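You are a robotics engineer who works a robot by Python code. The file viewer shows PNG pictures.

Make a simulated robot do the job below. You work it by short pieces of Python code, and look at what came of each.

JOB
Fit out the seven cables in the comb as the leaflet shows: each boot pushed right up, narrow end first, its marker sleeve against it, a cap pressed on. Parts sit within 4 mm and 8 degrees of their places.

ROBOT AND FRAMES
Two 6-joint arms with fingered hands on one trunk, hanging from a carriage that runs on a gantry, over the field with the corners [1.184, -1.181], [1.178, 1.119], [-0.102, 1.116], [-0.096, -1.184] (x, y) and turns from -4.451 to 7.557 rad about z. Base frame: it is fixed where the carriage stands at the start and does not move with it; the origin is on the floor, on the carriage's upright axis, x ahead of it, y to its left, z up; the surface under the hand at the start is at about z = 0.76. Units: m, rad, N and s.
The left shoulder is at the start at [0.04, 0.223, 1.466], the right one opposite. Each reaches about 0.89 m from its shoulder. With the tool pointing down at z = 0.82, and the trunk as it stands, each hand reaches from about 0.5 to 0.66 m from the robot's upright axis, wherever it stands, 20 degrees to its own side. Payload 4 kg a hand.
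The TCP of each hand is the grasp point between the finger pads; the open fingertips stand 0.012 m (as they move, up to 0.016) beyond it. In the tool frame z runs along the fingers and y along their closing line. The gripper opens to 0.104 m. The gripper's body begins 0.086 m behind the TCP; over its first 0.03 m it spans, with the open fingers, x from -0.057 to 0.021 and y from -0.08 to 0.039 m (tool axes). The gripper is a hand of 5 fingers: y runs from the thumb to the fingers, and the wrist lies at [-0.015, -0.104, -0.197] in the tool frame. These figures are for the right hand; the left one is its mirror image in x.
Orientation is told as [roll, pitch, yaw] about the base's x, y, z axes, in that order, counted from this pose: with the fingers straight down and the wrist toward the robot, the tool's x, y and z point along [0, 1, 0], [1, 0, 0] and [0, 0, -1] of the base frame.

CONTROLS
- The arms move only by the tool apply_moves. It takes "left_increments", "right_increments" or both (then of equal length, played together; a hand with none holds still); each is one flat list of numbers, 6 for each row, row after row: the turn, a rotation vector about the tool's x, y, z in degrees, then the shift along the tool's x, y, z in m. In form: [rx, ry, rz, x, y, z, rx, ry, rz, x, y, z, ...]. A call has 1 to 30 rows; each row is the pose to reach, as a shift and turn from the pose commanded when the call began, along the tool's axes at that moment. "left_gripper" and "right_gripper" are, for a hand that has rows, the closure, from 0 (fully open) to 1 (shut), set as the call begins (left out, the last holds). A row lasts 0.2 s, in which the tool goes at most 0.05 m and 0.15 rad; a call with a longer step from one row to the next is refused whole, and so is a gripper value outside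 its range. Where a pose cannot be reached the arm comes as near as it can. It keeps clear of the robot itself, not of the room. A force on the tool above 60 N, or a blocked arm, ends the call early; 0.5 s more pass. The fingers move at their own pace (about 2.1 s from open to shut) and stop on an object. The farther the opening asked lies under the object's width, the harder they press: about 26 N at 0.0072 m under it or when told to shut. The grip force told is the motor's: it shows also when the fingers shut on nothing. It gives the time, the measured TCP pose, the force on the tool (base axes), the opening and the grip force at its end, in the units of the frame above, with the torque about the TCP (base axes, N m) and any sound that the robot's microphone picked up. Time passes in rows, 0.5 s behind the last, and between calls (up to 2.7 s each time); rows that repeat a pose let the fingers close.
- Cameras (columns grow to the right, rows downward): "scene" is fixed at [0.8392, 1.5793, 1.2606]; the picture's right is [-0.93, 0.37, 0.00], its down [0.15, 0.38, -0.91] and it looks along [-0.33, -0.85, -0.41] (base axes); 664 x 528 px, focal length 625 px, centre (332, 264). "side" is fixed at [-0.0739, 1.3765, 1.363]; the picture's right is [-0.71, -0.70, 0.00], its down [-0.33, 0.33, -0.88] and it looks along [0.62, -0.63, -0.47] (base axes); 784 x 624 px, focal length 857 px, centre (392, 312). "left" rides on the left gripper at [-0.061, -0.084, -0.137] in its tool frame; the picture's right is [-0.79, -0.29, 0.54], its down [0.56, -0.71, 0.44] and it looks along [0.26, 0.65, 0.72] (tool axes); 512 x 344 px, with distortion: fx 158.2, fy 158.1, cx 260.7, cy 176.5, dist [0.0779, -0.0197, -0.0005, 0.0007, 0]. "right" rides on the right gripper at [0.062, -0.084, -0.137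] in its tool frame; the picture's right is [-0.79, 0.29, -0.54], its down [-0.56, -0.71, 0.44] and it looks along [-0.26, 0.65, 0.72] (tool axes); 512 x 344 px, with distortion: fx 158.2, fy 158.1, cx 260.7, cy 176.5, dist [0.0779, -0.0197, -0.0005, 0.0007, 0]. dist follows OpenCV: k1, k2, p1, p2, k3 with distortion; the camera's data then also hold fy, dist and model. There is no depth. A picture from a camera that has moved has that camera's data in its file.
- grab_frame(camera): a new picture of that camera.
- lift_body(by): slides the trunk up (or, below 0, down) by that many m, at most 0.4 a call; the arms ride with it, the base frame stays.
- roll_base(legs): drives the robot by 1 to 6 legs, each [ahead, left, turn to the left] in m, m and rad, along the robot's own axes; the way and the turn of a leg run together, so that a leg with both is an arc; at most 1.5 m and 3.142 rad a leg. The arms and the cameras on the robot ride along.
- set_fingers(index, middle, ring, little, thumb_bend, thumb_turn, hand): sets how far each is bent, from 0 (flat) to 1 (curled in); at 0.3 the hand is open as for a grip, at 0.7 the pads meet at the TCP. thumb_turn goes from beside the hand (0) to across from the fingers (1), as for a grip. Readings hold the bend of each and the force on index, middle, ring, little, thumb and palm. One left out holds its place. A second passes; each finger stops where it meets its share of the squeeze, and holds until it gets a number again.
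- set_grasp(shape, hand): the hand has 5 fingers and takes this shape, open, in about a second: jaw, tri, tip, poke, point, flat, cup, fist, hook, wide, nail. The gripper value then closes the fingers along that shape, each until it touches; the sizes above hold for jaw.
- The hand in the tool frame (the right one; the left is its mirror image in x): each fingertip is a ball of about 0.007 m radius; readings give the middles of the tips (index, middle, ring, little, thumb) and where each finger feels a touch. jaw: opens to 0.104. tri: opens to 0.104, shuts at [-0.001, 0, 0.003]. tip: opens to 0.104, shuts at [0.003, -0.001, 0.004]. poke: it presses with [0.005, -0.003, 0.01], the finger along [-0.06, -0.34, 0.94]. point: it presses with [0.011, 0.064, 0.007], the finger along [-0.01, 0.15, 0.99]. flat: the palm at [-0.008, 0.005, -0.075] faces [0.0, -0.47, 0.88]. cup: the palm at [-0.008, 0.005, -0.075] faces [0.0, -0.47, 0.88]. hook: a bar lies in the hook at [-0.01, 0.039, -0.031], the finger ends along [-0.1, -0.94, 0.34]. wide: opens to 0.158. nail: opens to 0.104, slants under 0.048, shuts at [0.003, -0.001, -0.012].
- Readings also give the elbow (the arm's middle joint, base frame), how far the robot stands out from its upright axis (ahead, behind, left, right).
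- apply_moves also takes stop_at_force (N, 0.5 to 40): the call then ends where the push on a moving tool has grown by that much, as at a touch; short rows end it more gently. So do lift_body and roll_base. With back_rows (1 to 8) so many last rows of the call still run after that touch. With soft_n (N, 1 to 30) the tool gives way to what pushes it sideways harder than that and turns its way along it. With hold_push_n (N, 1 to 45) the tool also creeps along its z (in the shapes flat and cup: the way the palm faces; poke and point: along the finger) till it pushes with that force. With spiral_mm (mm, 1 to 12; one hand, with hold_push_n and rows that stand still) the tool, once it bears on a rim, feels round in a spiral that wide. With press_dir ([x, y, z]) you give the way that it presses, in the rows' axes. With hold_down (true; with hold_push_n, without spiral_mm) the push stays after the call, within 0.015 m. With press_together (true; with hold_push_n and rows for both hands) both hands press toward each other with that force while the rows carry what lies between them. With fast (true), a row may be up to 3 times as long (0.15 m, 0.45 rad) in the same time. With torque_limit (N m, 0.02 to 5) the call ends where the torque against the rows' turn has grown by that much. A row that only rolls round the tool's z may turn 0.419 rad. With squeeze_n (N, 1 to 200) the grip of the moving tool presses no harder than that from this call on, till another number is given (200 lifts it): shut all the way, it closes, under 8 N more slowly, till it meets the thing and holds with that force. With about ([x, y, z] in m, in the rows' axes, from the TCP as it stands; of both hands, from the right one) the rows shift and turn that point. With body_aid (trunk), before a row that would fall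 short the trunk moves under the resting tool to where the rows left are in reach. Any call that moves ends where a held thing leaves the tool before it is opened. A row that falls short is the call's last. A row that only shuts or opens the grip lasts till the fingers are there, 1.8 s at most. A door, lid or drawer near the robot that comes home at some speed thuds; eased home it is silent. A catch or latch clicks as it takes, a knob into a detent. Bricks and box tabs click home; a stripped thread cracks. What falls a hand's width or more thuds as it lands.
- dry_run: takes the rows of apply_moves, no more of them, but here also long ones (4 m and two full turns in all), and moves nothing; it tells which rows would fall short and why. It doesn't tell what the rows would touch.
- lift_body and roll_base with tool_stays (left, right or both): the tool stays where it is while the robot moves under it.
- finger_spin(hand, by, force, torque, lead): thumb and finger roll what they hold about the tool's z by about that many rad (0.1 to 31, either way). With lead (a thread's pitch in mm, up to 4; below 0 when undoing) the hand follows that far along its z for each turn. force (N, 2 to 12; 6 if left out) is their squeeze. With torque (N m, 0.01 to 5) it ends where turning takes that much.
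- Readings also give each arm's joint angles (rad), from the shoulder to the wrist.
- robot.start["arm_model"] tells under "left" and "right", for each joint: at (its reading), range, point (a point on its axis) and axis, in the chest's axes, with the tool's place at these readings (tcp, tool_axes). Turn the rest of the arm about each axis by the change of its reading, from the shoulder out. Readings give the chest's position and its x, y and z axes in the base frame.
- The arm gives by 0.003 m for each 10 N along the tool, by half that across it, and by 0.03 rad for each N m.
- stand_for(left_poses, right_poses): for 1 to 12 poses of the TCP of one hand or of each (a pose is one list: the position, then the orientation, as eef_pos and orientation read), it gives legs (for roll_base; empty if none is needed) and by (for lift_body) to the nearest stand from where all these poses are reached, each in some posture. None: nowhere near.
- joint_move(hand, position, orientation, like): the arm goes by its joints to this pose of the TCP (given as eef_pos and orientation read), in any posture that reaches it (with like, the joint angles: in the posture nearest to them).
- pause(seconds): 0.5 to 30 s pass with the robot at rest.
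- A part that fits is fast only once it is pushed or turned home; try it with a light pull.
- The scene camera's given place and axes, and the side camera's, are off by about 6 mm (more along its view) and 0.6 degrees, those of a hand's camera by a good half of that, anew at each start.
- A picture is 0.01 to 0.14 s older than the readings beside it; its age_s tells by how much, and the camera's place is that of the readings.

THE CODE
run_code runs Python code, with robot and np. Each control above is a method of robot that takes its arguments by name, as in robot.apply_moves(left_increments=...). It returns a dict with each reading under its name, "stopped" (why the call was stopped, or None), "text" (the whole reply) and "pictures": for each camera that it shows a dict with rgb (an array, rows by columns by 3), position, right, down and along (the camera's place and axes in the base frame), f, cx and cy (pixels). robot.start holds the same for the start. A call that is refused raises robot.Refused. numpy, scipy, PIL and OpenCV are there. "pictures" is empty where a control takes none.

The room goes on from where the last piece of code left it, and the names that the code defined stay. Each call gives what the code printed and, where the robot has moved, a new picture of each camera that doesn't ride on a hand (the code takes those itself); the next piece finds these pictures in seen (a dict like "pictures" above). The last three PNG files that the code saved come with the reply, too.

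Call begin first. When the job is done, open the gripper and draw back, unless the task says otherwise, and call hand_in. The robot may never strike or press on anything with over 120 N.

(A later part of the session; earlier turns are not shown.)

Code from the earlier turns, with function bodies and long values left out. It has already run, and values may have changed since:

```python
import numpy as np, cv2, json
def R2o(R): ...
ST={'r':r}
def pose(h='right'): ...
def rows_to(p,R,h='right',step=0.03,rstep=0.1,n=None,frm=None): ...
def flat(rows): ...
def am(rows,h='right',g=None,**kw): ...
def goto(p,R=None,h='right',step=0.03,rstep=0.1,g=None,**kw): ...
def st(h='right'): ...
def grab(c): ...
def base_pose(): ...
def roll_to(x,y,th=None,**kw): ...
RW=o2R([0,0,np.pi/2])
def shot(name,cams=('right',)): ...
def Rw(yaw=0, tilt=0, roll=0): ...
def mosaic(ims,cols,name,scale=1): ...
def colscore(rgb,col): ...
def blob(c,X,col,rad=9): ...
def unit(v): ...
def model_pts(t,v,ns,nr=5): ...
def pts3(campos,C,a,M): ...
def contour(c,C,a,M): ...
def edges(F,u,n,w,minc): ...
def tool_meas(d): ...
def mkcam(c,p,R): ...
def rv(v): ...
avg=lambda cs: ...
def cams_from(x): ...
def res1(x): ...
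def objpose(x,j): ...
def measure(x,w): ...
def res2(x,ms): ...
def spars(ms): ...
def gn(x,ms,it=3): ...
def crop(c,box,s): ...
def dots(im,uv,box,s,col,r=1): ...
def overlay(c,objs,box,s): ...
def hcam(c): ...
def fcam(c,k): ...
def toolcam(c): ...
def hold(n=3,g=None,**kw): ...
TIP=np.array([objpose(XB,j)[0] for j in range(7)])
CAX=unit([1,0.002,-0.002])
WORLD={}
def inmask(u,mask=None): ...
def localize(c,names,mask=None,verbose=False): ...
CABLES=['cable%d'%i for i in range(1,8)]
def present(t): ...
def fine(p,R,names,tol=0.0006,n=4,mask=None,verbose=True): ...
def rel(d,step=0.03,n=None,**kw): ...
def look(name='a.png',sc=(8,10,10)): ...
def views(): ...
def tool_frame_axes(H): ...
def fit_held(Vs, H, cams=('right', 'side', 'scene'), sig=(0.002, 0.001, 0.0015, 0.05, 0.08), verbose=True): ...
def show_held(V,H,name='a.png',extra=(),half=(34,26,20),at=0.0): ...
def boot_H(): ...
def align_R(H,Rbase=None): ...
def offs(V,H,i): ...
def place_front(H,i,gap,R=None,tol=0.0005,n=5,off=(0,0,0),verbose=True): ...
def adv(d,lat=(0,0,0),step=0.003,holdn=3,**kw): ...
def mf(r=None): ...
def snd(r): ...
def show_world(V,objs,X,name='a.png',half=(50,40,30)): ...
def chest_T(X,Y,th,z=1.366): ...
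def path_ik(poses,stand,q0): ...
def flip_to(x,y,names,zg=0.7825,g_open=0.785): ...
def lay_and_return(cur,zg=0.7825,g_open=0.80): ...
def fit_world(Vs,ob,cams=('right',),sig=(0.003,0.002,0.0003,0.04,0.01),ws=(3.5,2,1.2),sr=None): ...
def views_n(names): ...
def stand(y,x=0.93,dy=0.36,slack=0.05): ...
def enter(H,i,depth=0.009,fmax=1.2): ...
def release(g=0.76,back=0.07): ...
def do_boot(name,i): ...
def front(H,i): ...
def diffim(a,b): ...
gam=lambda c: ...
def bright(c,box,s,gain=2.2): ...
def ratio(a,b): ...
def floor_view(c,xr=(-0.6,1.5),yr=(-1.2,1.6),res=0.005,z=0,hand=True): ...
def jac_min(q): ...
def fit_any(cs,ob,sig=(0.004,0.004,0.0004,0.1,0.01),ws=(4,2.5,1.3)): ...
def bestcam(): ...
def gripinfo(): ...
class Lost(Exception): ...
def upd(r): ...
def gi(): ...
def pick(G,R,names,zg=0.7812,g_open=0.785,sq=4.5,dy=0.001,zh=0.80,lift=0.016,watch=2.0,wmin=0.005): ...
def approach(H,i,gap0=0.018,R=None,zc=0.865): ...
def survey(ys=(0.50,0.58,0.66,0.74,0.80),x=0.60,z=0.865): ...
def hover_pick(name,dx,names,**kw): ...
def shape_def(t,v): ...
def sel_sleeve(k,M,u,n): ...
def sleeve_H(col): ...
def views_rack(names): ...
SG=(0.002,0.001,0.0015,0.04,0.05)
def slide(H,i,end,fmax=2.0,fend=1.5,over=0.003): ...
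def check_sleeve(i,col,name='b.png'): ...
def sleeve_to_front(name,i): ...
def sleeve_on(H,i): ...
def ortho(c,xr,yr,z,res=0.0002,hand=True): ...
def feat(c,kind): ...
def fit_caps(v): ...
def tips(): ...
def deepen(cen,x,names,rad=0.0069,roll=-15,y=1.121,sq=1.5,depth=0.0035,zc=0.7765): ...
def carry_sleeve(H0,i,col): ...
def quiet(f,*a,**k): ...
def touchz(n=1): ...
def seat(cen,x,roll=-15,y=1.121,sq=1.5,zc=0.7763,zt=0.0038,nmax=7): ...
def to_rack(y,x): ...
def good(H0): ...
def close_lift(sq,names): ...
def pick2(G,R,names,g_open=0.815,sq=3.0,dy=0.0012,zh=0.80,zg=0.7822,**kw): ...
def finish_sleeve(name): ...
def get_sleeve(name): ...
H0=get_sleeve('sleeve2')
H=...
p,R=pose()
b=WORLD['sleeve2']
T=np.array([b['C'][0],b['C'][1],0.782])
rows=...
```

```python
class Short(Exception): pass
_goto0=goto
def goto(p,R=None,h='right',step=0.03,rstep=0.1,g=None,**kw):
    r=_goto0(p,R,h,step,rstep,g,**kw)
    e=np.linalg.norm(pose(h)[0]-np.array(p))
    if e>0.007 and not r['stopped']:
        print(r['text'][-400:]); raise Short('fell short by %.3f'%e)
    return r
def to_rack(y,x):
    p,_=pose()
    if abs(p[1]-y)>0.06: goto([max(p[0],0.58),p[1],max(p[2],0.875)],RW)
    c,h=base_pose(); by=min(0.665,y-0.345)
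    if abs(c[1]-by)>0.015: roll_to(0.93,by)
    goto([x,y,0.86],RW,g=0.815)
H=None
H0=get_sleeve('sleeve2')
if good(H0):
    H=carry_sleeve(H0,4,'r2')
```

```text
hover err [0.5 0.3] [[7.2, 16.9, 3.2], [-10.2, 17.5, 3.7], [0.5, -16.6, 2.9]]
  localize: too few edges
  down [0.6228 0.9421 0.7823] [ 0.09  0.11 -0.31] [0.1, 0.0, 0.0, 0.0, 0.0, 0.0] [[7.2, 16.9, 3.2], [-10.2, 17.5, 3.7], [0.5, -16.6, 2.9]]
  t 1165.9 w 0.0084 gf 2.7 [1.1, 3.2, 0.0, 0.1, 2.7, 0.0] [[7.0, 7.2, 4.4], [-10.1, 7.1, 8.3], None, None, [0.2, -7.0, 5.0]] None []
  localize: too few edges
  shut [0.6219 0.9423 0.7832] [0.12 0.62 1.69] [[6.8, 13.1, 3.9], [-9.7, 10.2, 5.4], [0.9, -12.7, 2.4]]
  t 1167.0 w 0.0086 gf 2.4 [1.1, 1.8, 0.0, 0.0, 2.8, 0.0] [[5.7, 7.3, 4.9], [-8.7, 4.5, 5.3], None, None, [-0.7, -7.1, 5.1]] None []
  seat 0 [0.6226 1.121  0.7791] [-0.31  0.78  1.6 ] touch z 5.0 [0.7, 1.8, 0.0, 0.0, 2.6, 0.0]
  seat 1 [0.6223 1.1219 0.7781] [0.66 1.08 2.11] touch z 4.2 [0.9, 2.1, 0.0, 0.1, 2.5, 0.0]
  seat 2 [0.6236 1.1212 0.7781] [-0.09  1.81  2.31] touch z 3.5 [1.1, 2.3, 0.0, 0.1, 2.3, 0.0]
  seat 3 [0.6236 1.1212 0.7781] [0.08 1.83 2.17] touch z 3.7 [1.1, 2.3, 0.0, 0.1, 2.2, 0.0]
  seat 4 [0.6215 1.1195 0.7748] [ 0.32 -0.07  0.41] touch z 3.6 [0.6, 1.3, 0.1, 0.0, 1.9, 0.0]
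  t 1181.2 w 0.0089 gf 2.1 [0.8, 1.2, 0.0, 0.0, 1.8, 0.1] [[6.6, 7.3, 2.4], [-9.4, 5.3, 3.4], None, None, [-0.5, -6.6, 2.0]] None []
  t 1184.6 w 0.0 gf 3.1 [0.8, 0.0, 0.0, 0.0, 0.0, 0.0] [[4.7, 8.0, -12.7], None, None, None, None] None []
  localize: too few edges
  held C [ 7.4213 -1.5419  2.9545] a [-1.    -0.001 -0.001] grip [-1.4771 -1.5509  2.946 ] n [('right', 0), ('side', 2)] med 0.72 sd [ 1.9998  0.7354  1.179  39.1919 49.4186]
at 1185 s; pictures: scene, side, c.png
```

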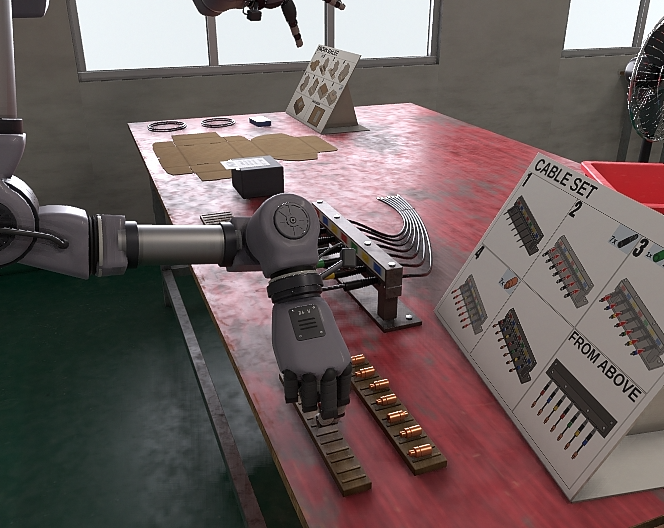

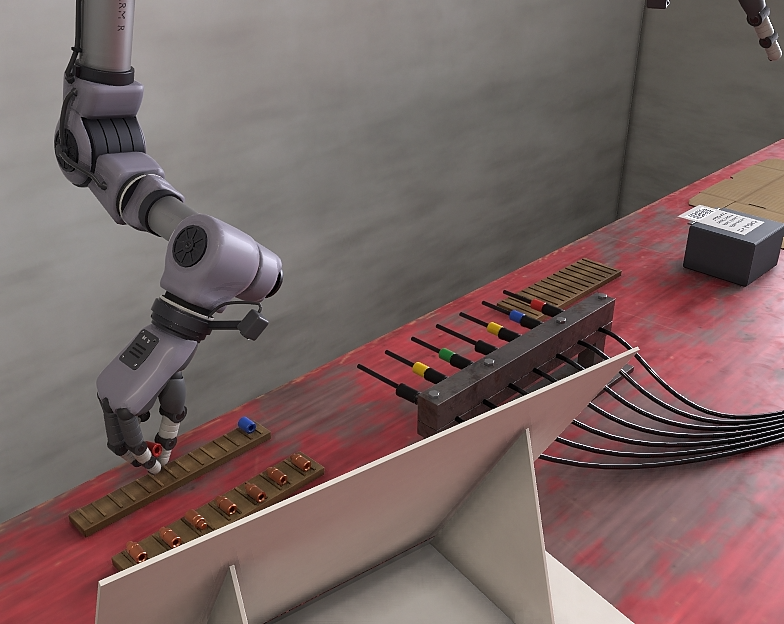

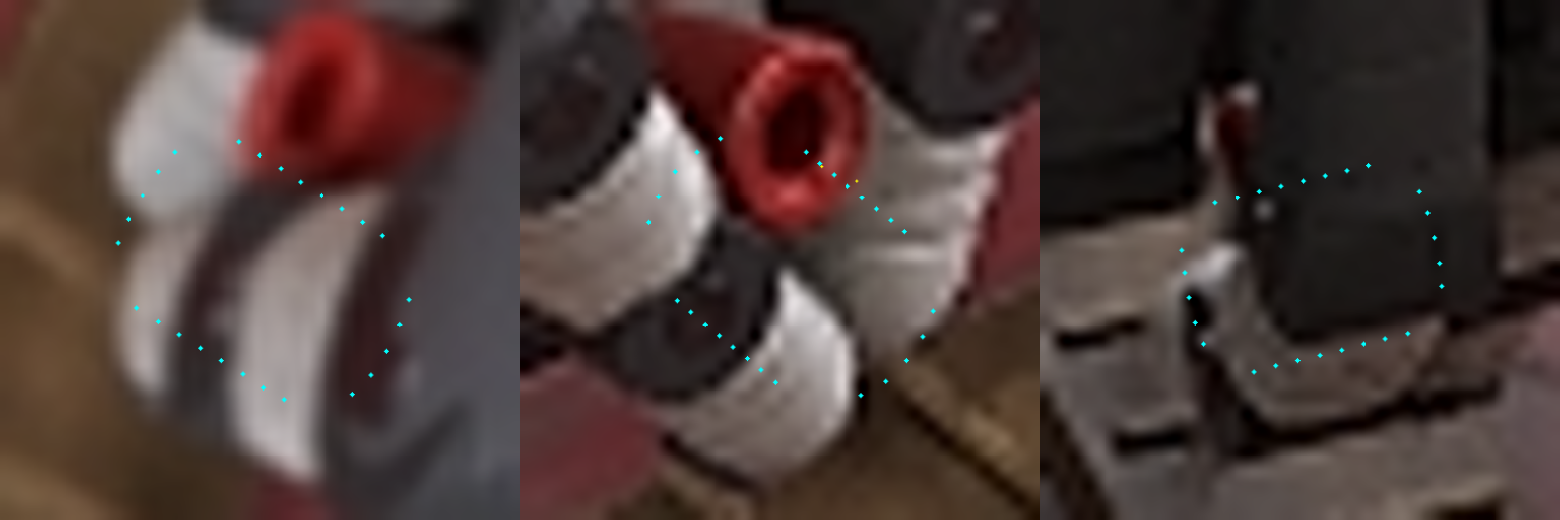

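```python
c=grab('right'); s_=grab('side'); sc_=grab('scene')
mosaic([crop(c,(200,140,300,240),6),crop(s_,(120,415,195,490),8),bright(sc_,(285,365,360,440),8)],3,'a.png')
gripinfo(); print(tips(), ST['r']['right_bend'])
```

```text
t 1184.6 w 0.0 gf 3.1 [0.8, 0.0, 0.0, 0.0, 0.0, 0.0] [[4.7, 8.0, -12.7], None, None, None, None] None []
[[5.8, 6.6, 4.7], [-9.3, 2.7, 3.8], [0.1, -4.7, 2.8]] [0.7, 0.71, 0.98, 1.0, 0.7, 1.0]
at 1185 s; pictures: a.png
```

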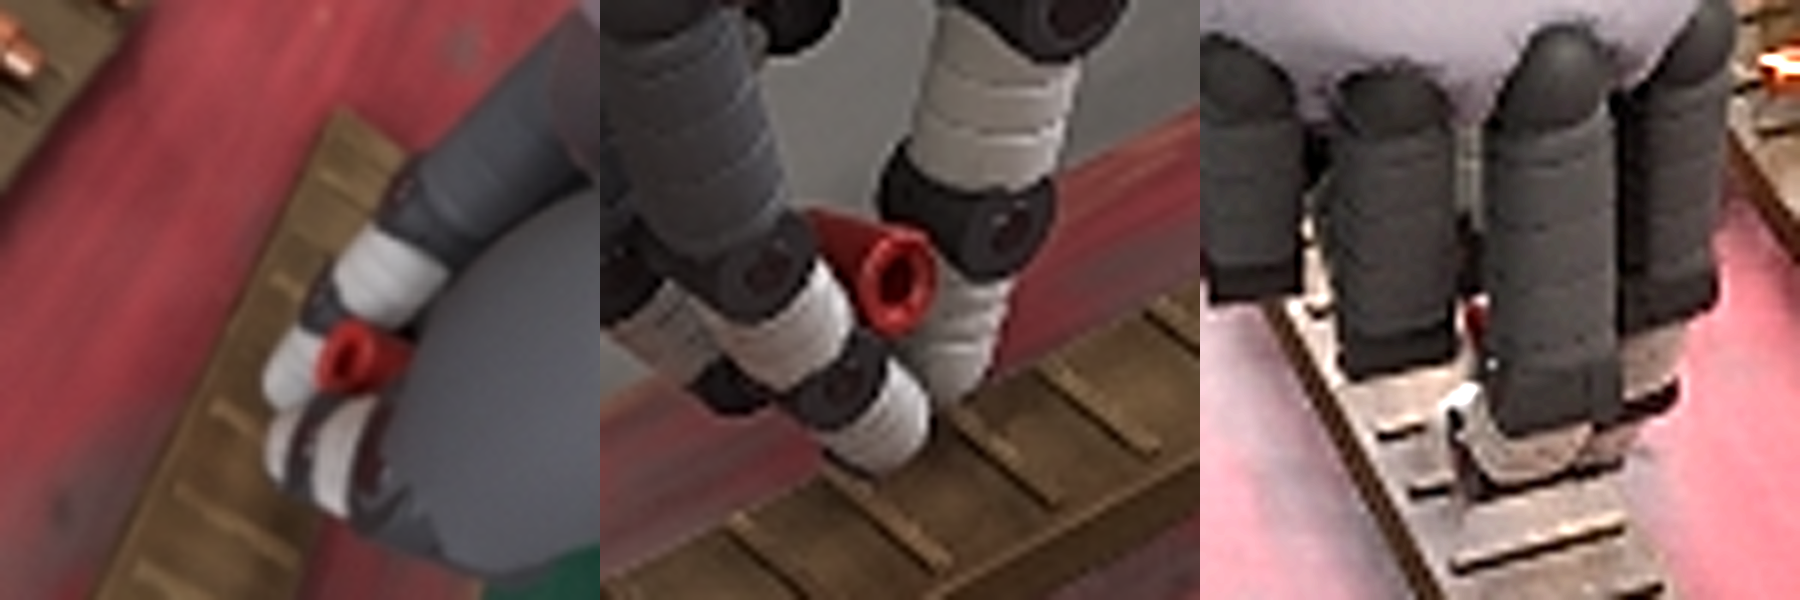

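```python
T=np.array([0.621,1.0404+0.001,0.7845])
goto([T[0],T[1],0.792],RW,step=0.004); hold(2)
c,p,Rm=bestcam(); rel(T-p,step=0.002,stop_at_force=2.5); hold(2); c,p,Rm=bestcam(); print(p,mf())
ims=[]
for g_ in (0.94,0.90):
    r=hold(4,g=g_); gripinfo(); print(tips())
    ims+= [crop(grab('right'),(200,150,290,240),5),crop(grab('side'),(115,435,180,500),7)]
mosaic(ims,4,'a.png')
```

```text
[0.6205 1.0419 0.7855] [ 0.05 -0.1   0.14]
  t 1189.8 w 0.0064 gf 0.1 [0.0, 0.0, 0.1, 0.1, 0.0, 0.0] None None []
[[6.2, 10.3, 3.8], [-10.1, 9.4, 4.5], [-0.1, -11.1, 2.8]]
  t 1191.0 w 0.0101 gf 0.1 [0.0, 0.0, 0.1, 0.0, 0.0, 0.0] None None []
[[6.9, 12.0, 3.4], [-11.0, 12.8, 4.4], [0.2, -13.0, 3.2]]
at 1191 s; pictures: scene, side, a.png
```

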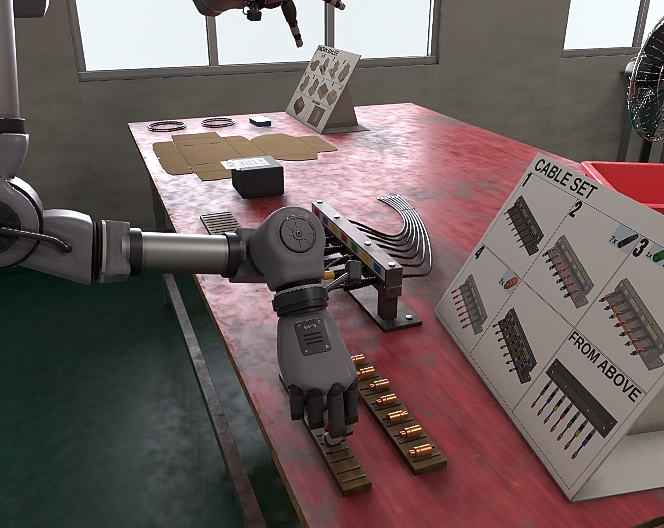

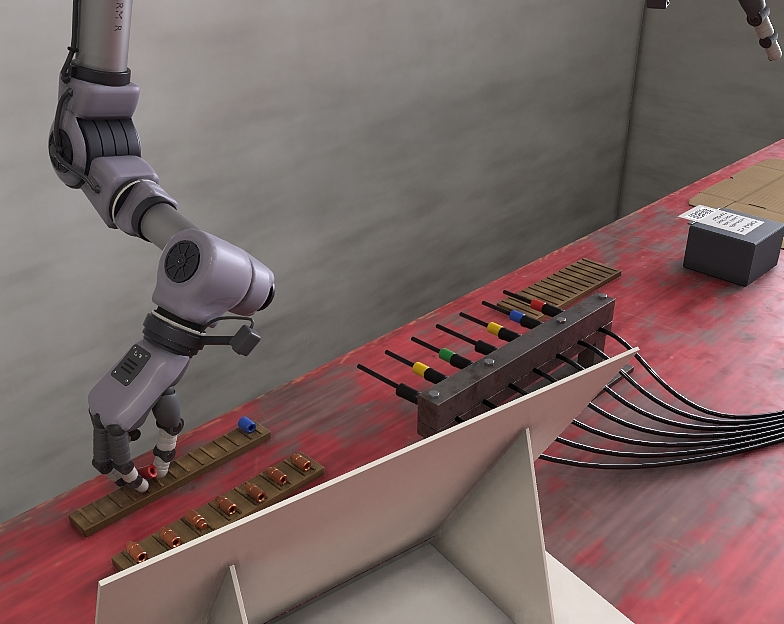

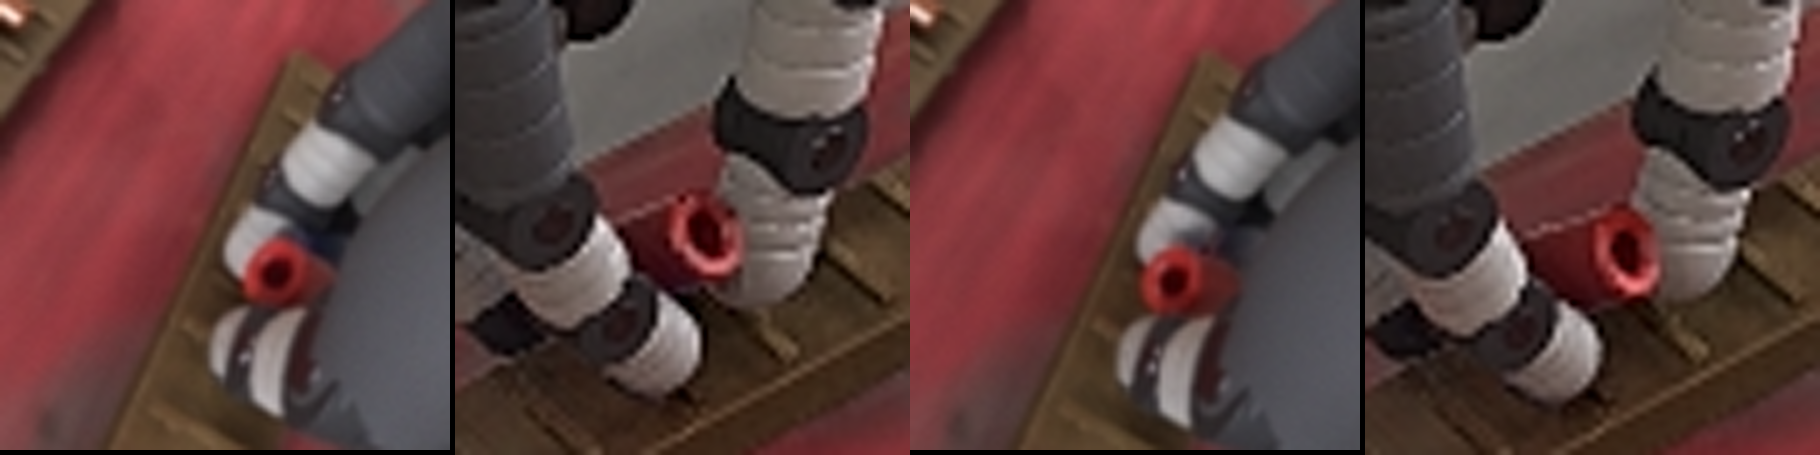

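```python
rel([0,0,-0.0017],step=0.001,stop_at_force=2.5); hold(2); print(bestcam()[1],mf())
ims=[]
for g_ in (0.865,0.83):
    r=hold(4,g=g_); gripinfo(); print(tips())
    ims+= [crop(grab('right'),(200,150,290,240),5),crop(grab('side'),(115,435,180,500),7)]
mosaic(ims,4,'a.png')
```

```text
[0.6206 1.0422 0.7843] [ 0.51 -0.43 -0.01]
  t 1193.4 w 0.0134 gf 0.1 [0.0, 0.1, 0.0, 0.0, 0.0, 0.0] None None []
[[7.0, 14.1, 3.6], [-9.9, 13.7, 3.7], [-0.2, -15.2, 3.4]]
  t 1194.7 w 0.0173 gf 0.1 [0.0, 0.0, 0.0, 0.1, 0.0, 0.0] None None []
[[7.0, 16.2, 3.7], [-9.6, 15.8, 4.5], [0.3, -16.8, 2.2]]
at 1195 s; pictures: scene, side, a.png
```

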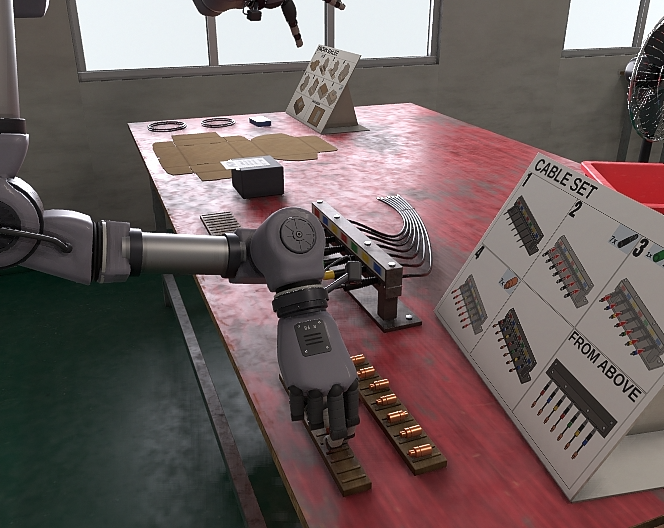

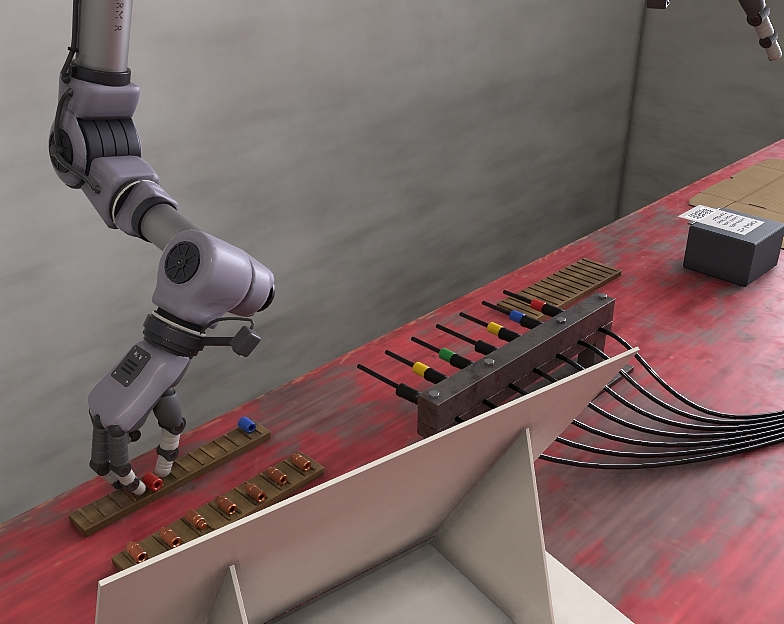

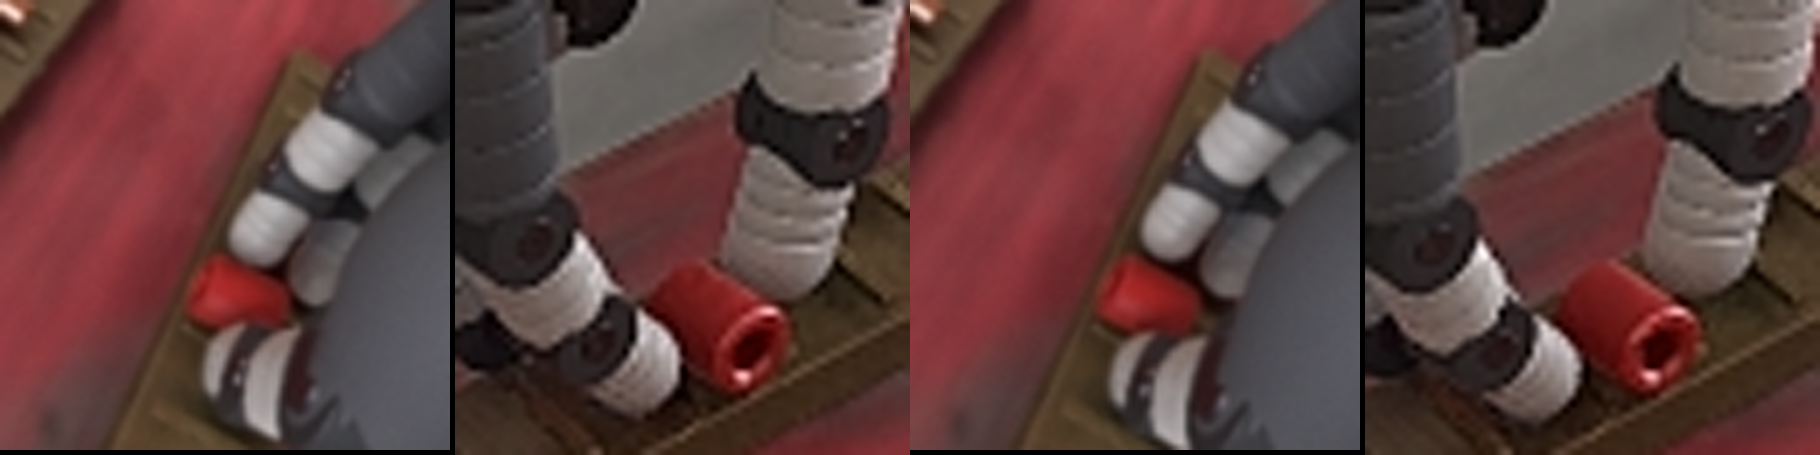

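```python
hold(3,g=0.80)
rel([0,0,0.02],step=0.004); goto([0.625,1.0404,0.825],RW,step=0.01); hold(3)
c,p,Rm=bestcam(); V=dict(p=p,R=Rm,right=c,side=fcam(grab('side'),'side'),scene=fcam(grab('scene'),'scene'))
ob=dict(WORLD['sleeve2']); ob.pop('gone'); ob['C']=np.array([0.616,1.0404,0.7765]); ob['a']=np.array([1.,0,0])
ob=fit_world([V],ob,cams=('right','side'),sig=(0.003,0.002,0.0003,0.08,0.01))
show_world(V,[('sleeve',ob['C'],ob['a'],ob['v'])],ob['C'],'a.png',half=(30,24,20))
```

```text
fit [0.6164 1.0397 0.7766] [0.9999 0.0112 0.0012] n 32 med 0.51
at 1199 s; pictures: scene, side, a.png
```

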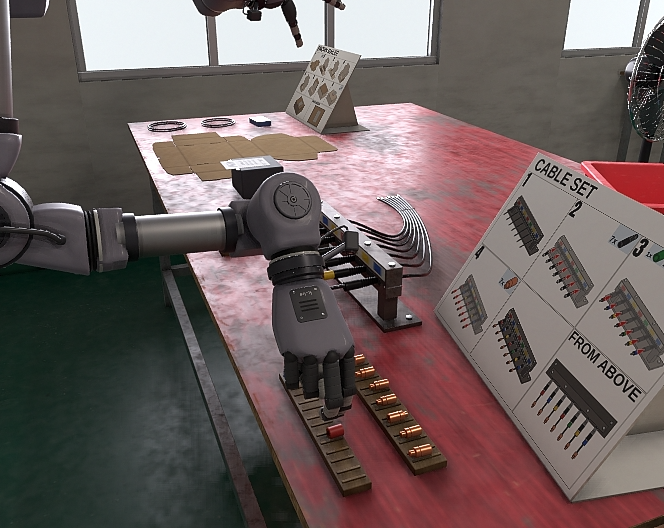

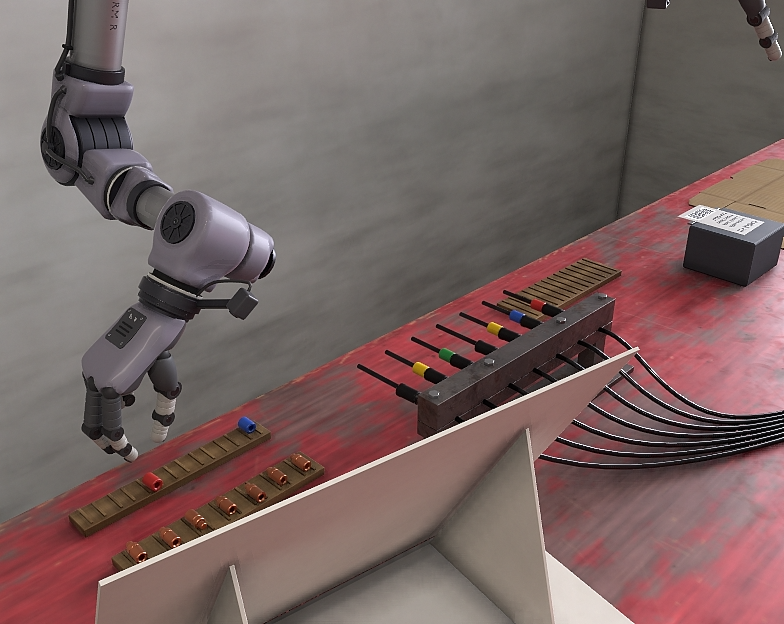

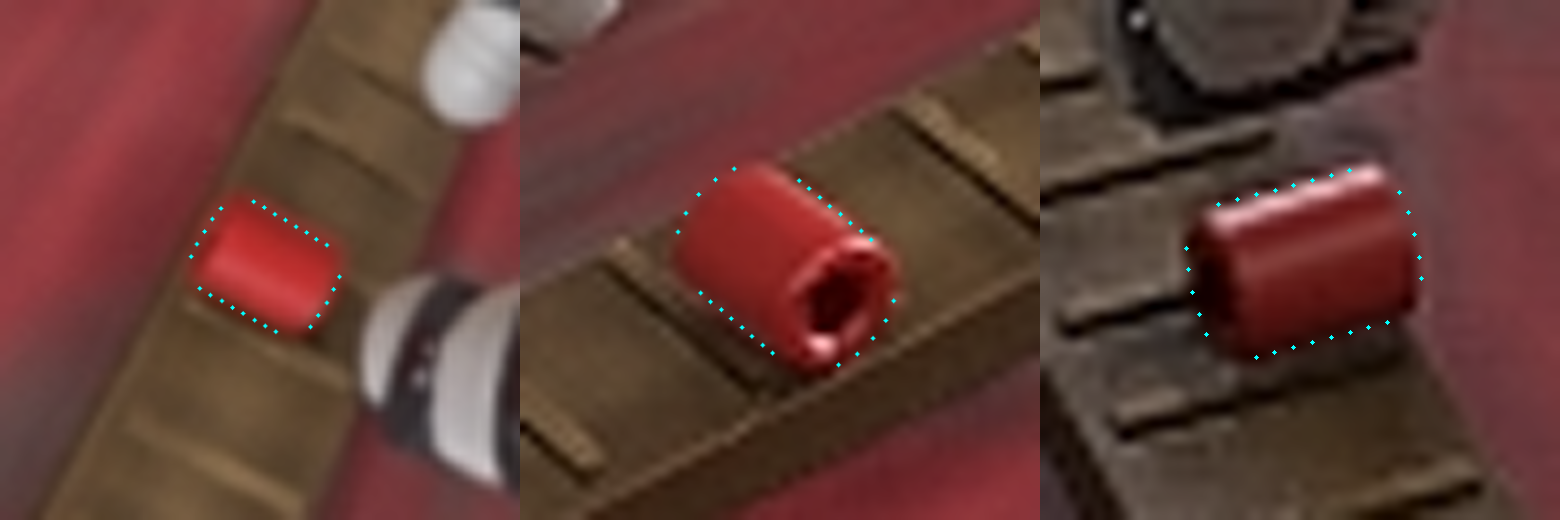

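```python
WORLD['sleeve2']=ob
def tz(n=3):
    z=[]
    for k in range(n): hold(1); z.append(touchz())
    return np.mean(z)
def seat(cen,x,roll=-10,y=1.121,sq=1.3,zc=0.7763,zt=0.0045,nmax=7,tzs=3.9):
    hold(1,g=1.0,squeeze_n=sq)
    R=Rw(0,0,roll); T=np.array([x,y,zc+0.006])-R@cen
    goto(T,R,step=0.012,rstep=0.05); hold(2)
    for k in range(2):
        c,p,Rm=bestcam(); e=T-p
        if np.abs(e[1:]).max()<0.0008: break
        rel(e); hold(1)
    c,p,Rm=bestcam(); d=np.array([x,y,zc+0.0005])-(p+Rm@cen)
    rel([0,0.5*d[1],d[2]],step=0.002,stop_at_force=3); hold(2)
    ct=np.array([cen[0],cen[1],zt]); fm=0
    for k in range(nmax):
        r=am([[0,0,0,0,0,0.001]]*4,stop_at_force=6); f=mf()
        c,p,Rm=bestcam(); P=p+Rm@ct; z=tz(2); print('  seat',k,P.round(4),f,'touch z',round(z,1),r['right_finger forces'])
        if P[2]<zc+0.0006 or f[2]>4.0 or r['stopped'] or (fm>1.3 and f[2]<fm-0.6) or (z<tzs and P[2]<zc+0.0018): break
        fm=max(fm,f[2])
    rel([0,0,0.007],step=0.002); z=tz(3); gripinfo(); print('  touch z',round(z,2)); return z
def finish_sleeve(name):
    b=WORLD[name]; col=b['f']; b['gone']=True
    z=seat(np.array([-0.001,-0.0011,0.0065]),0.623)
    if not z>2.9: print('  too deep'); return None
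    hold(2,g=1.0,squeeze_n=2.6)
    goto([0.623,1.03,0.797],RW,step=0.012,rstep=0.06); hold(3); gripinfo()
    V0=views_rack(present('sleeve')+CABLES); Hs=sleeve_H(col); Hs['C'][2]=0.004; Hs['C'][0]-=0.001
    H0=fit_held([V0],Hs,cams=('right','side'),sig=SG); show_held(V0,H0,'c.png',half=(18,18,18),at=0.009)
    return H0
H=None;H0=None
if pick2(ob['C']+[-0.0009,0,0],RW,present('sleeve')+CABLES,sq=2.5,zg=0.7819):
    H0=finish_sleeve('sleeve2')
print(good(H0))
```

```text
localize: too few edges
  localize: too few edges
  hover err [-0.1 -0.5] [[7.4, 17.1, 4.8], [-10.2, 17.4, 3.9], [-0.3, -17.3, 3.7]]
  localize: too few edges
  down [0.6157 1.041  0.7818] [0.04 0.01 1.44] [0.6, 0.0, 0.0, 0.0, 0.6, 0.1] [[7.4, 17.1, 4.8], [-10.2, 17.4, 3.9], [-0.3, -17.3, 3.7]]
  t 1206.3 w 0.0096 gf 2.2 [2.0, 0.8, 0.0, 0.1, 4.3, 0.0] [[5.6, 5.6, 4.7], [-8.7, 6.1, 5.0], None, None, [0.9, -11.2, 7.0]] None []
  localize: too few edges
  shut [0.6158 1.0412 0.7813] [-0.12  0.55  1.49] [[5.7, 10.8, 3.7], [-10.0, 11.8, 4.2], [-0.5, -14.0, 3.0]]
  t 1207.5 w 0.0095 gf 2.4 [1.7, 0.7, 0.0, 0.1, 2.5, 0.1] [[5.7, 5.8, 4.7], [-8.3, 7.1, 4.9], None, None, [0.2, -7.6, 3.9]] None []
  seat 0 [0.6226 1.1218 0.7781] [0.44 0.08 1.12] touch z 4.8 [1.2, 0.8, 0.1, 0.0, 2.2, 0.1]
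  seat 1 [0.6219 1.1211 0.7774] [-0.7   1.53  2.12] touch z 5.0 [2.1, 1.1, 0.1, 0.0, 1.9, 0.1]
  seat 2 [0.6224 1.1218 0.7764] [0.31 0.22 3.06] touch z 4.2 [1.5, 1.0, 0.0, 0.1, 2.9, 0.0]
  t 1220.2 w 0.008 gf 1.3 [1.2, 0.9, 0.0, 0.1, 2.0, 0.0] [[6.6, 7.1, 4.2], [-8.4, 5.9, 5.1], None, None, [0.7, -8.1, 5.5]] None []
  touch z 4.8
  t 1223.7 w 0.0103 gf 3.4 [1.9, 0.9, 0.0, 0.1, 2.7, 0.1] [[5.8, 5.7, 5.0], [-9.4, 6.6, 4.4], None, None, [0.0, -8.2, 4.2]] None []
  localize: too few edges
  held C [ 7.957  -1.0504  6.3658] a [-1.      0.0001 -0.004 ] grip [-0.9414 -1.0493  6.3306] n [('right', 10), ('side', 11)] med 0.46 sd [ 0.3394  0.1777  0.2731 29.8194 40.1352]
False
at 1224 s; pictures: scene, side, c.png
```

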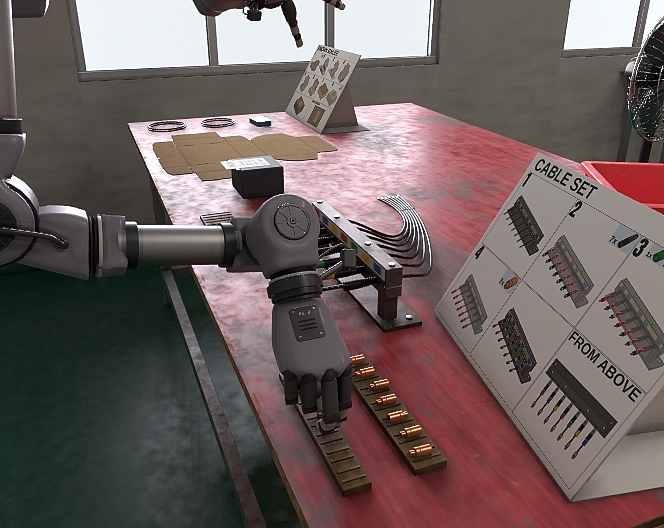

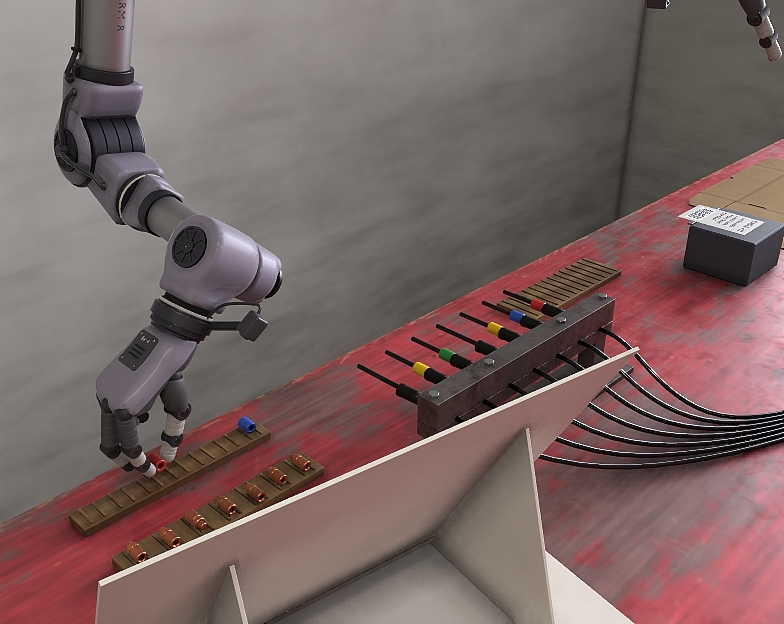

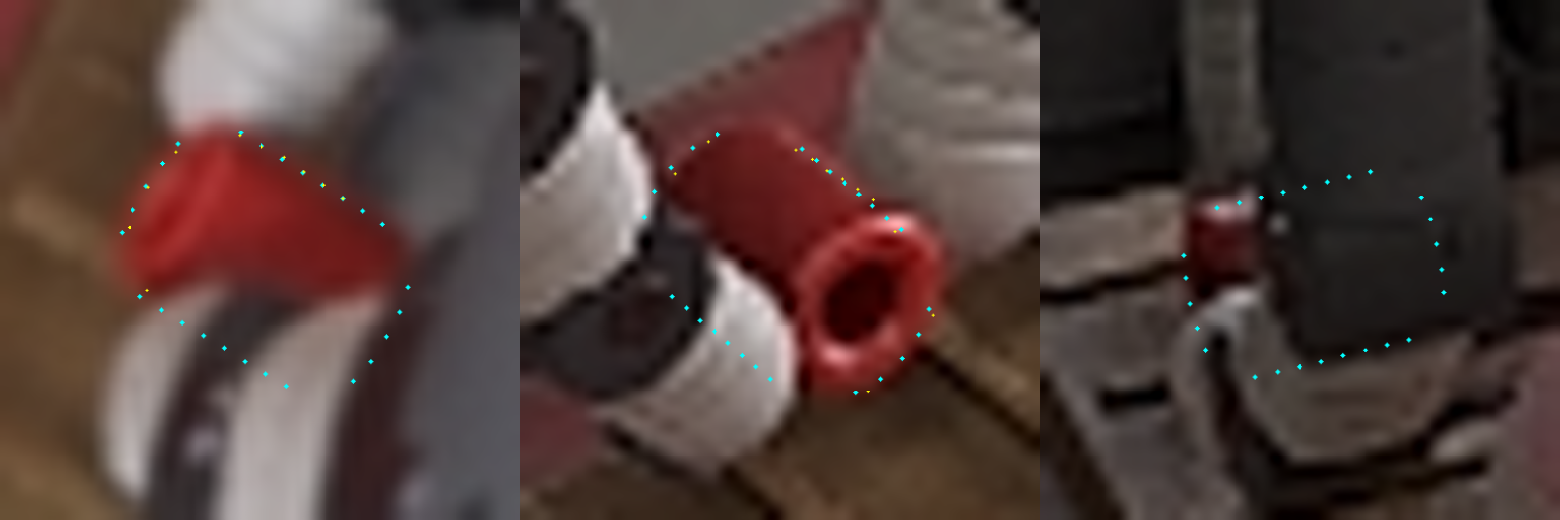

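```python
z=seat(np.array([-0.001,-0.0011,0.006]),0.623,roll=-11,zt=0.0033,sq=1.0)
def measure_sleeve(col):
    hold(2,g=1.0,squeeze_n=2.6)
    goto([0.623,1.03,0.797],RW,step=0.012,rstep=0.06); hold(3); gripinfo()
    V0=views_rack(present('sleeve')+CABLES); Hs=sleeve_H(col); Hs['C'][2]=0.004; Hs['C'][0]-=0.001
    H0=fit_held([V0],Hs,cams=('right','side'),sig=SG); show_held(V0,H0,'c.png',half=(18,18,18),at=0.009)
    return H0
if z>2.9:
    H0=measure_sleeve('r2'); print(good(H0))
```

```text
seat 0 [0.6225 1.1218 0.7794] [0.2  0.43 1.09] touch z 5.0 [1.5, 0.7, 0.1, 0.0, 2.2, 0.1]
  seat 1 [0.6228 1.1213 0.7782] [-0.54  0.    1.91] touch z 5.1 [1.8, 0.2, 0.1, 0.0, 2.0, 0.0]
  seat 2 [0.6217 1.1217 0.7757] [0.1  0.45 0.62] touch z 3.3 [1.6, 0.2, 0.0, 0.0, 1.7, 0.0]
  t 1237.0 w 0.0079 gf 1.0 [1.6, 0.3, 0.1, 0.0, 1.9, 0.0] [[6.0, 5.6, 3.6], None, None, None, [0.0, -7.7, 3.1]] None []
  touch z 3.32
  t 1241.0 w 0.0097 gf 2.4 [2.4, 1.5, 0.0, 0.0, 3.7, 0.0] [[6.2, 5.5, 4.5], [-8.3, 7.6, 2.8], None, None, [0.6, -7.7, 2.3]] None []
  localize: too few edges
  held C [ 8.3355 -1.3164  4.0852] a [-0.9996  0.0217 -0.0182] grip [-0.5594 -1.1232  3.9232] n [('right', 10), ('side', 13)] med 0.54 sd [ 0.3359  0.1859  0.2858 30.4597 40.9652]
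True
at 1241 s; pictures: scene, side, c.png
```

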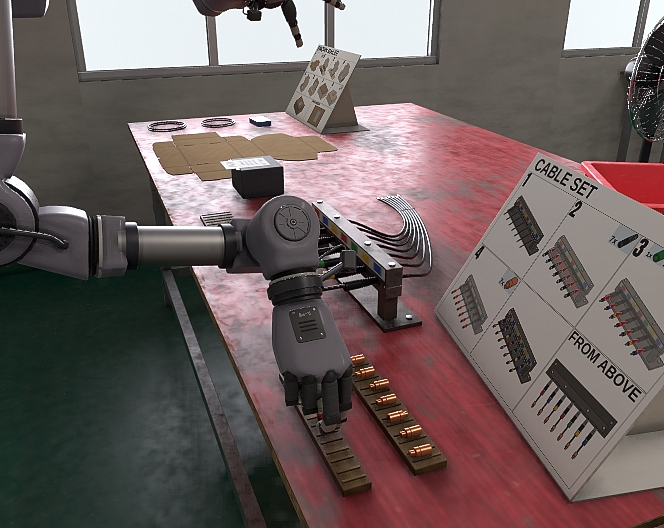

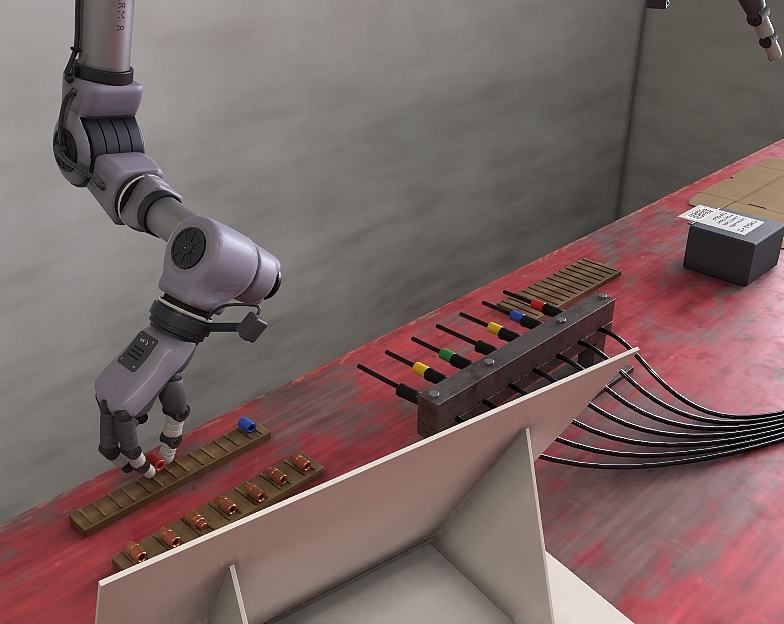

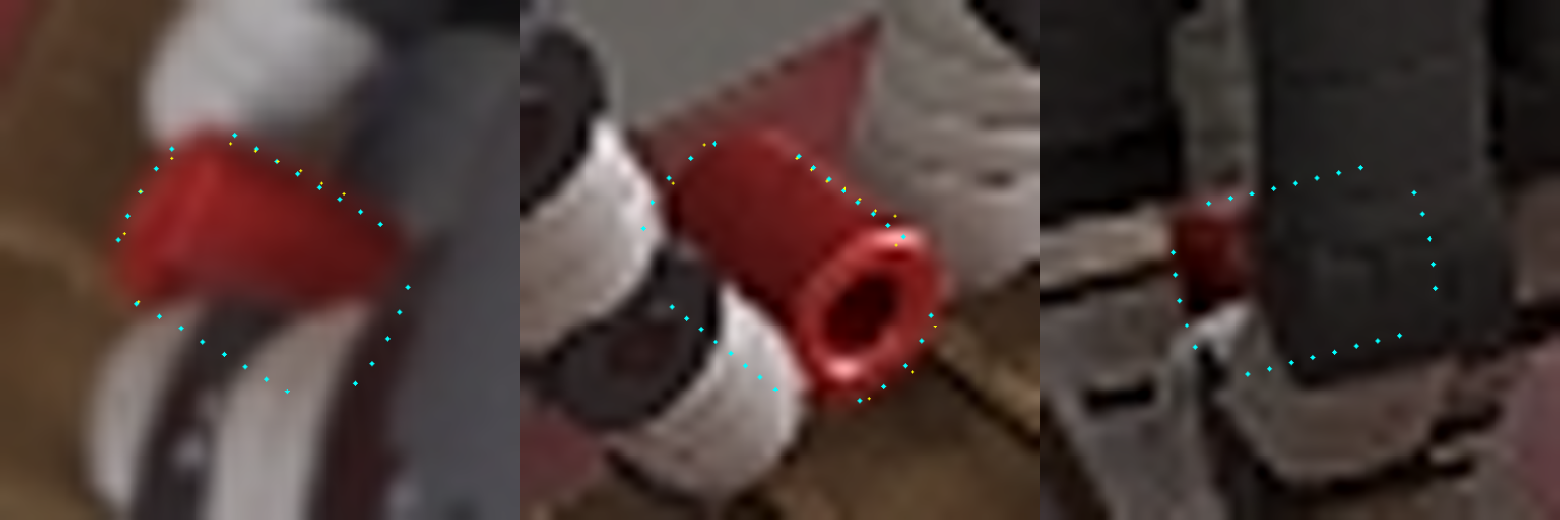

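```python
def carry_sleeve(H0,i,col,sig=(0.002,0.001,0.0015,0.09,0.05),dz=-0.0004):
    p,_=pose(); goto([p[0],p[1],0.865],RW,step=0.012); stand(TIP[i-1][1])
    T=TIP[i-1]+0.016*CAX-RW@H0['C']; goto([T[0],T[1],0.865],RW,step=0.02); goto(T,RW,step=0.01); hold(3); gripinfo()
    V1=views(); V1b=views(); Hs=sleeve_H(col); Hs['C']=H0['C'].copy(); H1=fit_held([V1,V1b],Hs,cams=('right','side'),sig=sig); show_held(V1,H1,'a.png',half=(18,18,18),at=0.009)
    H=dict(H0); H['C']=(H0['C']+2*H1['C'])/3+[0,0,dz]; H['a']=unit(H0['a']+2*H1['a']); H['data']=[]; ST['H']=H
    place_front(H,i,0.004,R=align_R(H),verbose=False,n=5,tol=0.00045); V2=views(); print(offs(V2,H,i)); show_held(V2,H,'b.png',extra=['cable%d'%i],half=(22,20,18))
    if np.linalg.norm((H0['C']-H1['C'])[1:])>0.002: print('  estimates differ'); return None
    return H
H=carry_sleeve(H0,4,'r2')
```

```text
t 1248.4 w 0.0091 gf 2.4 [2.0, 1.4, 0.0, 0.0, 3.3, 0.0] [[6.4, 5.9, 4.4], [-7.7, 5.9, 4.0], None, None, [-0.5, -8.0, 3.0]] None []
  held C [ 7.9917 -1.6252  4.0518] a [-0.9989  0.0049 -0.046 ] grip [-0.8972 -1.5815  3.6423] n [('right', 10), ('side', 9), ('right', 10), ('side', 9)] med 0.25 sd [ 0.245   0.1686  0.2015 37.3949 37.2327]
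(np.float64(0.004444638785208855), array([0.    , 0.0001, 0.0003]), array([ 0.    , -0.0734,  0.263 ]))
at 1249 s; pictures: scene, side, a.png, b.png
```

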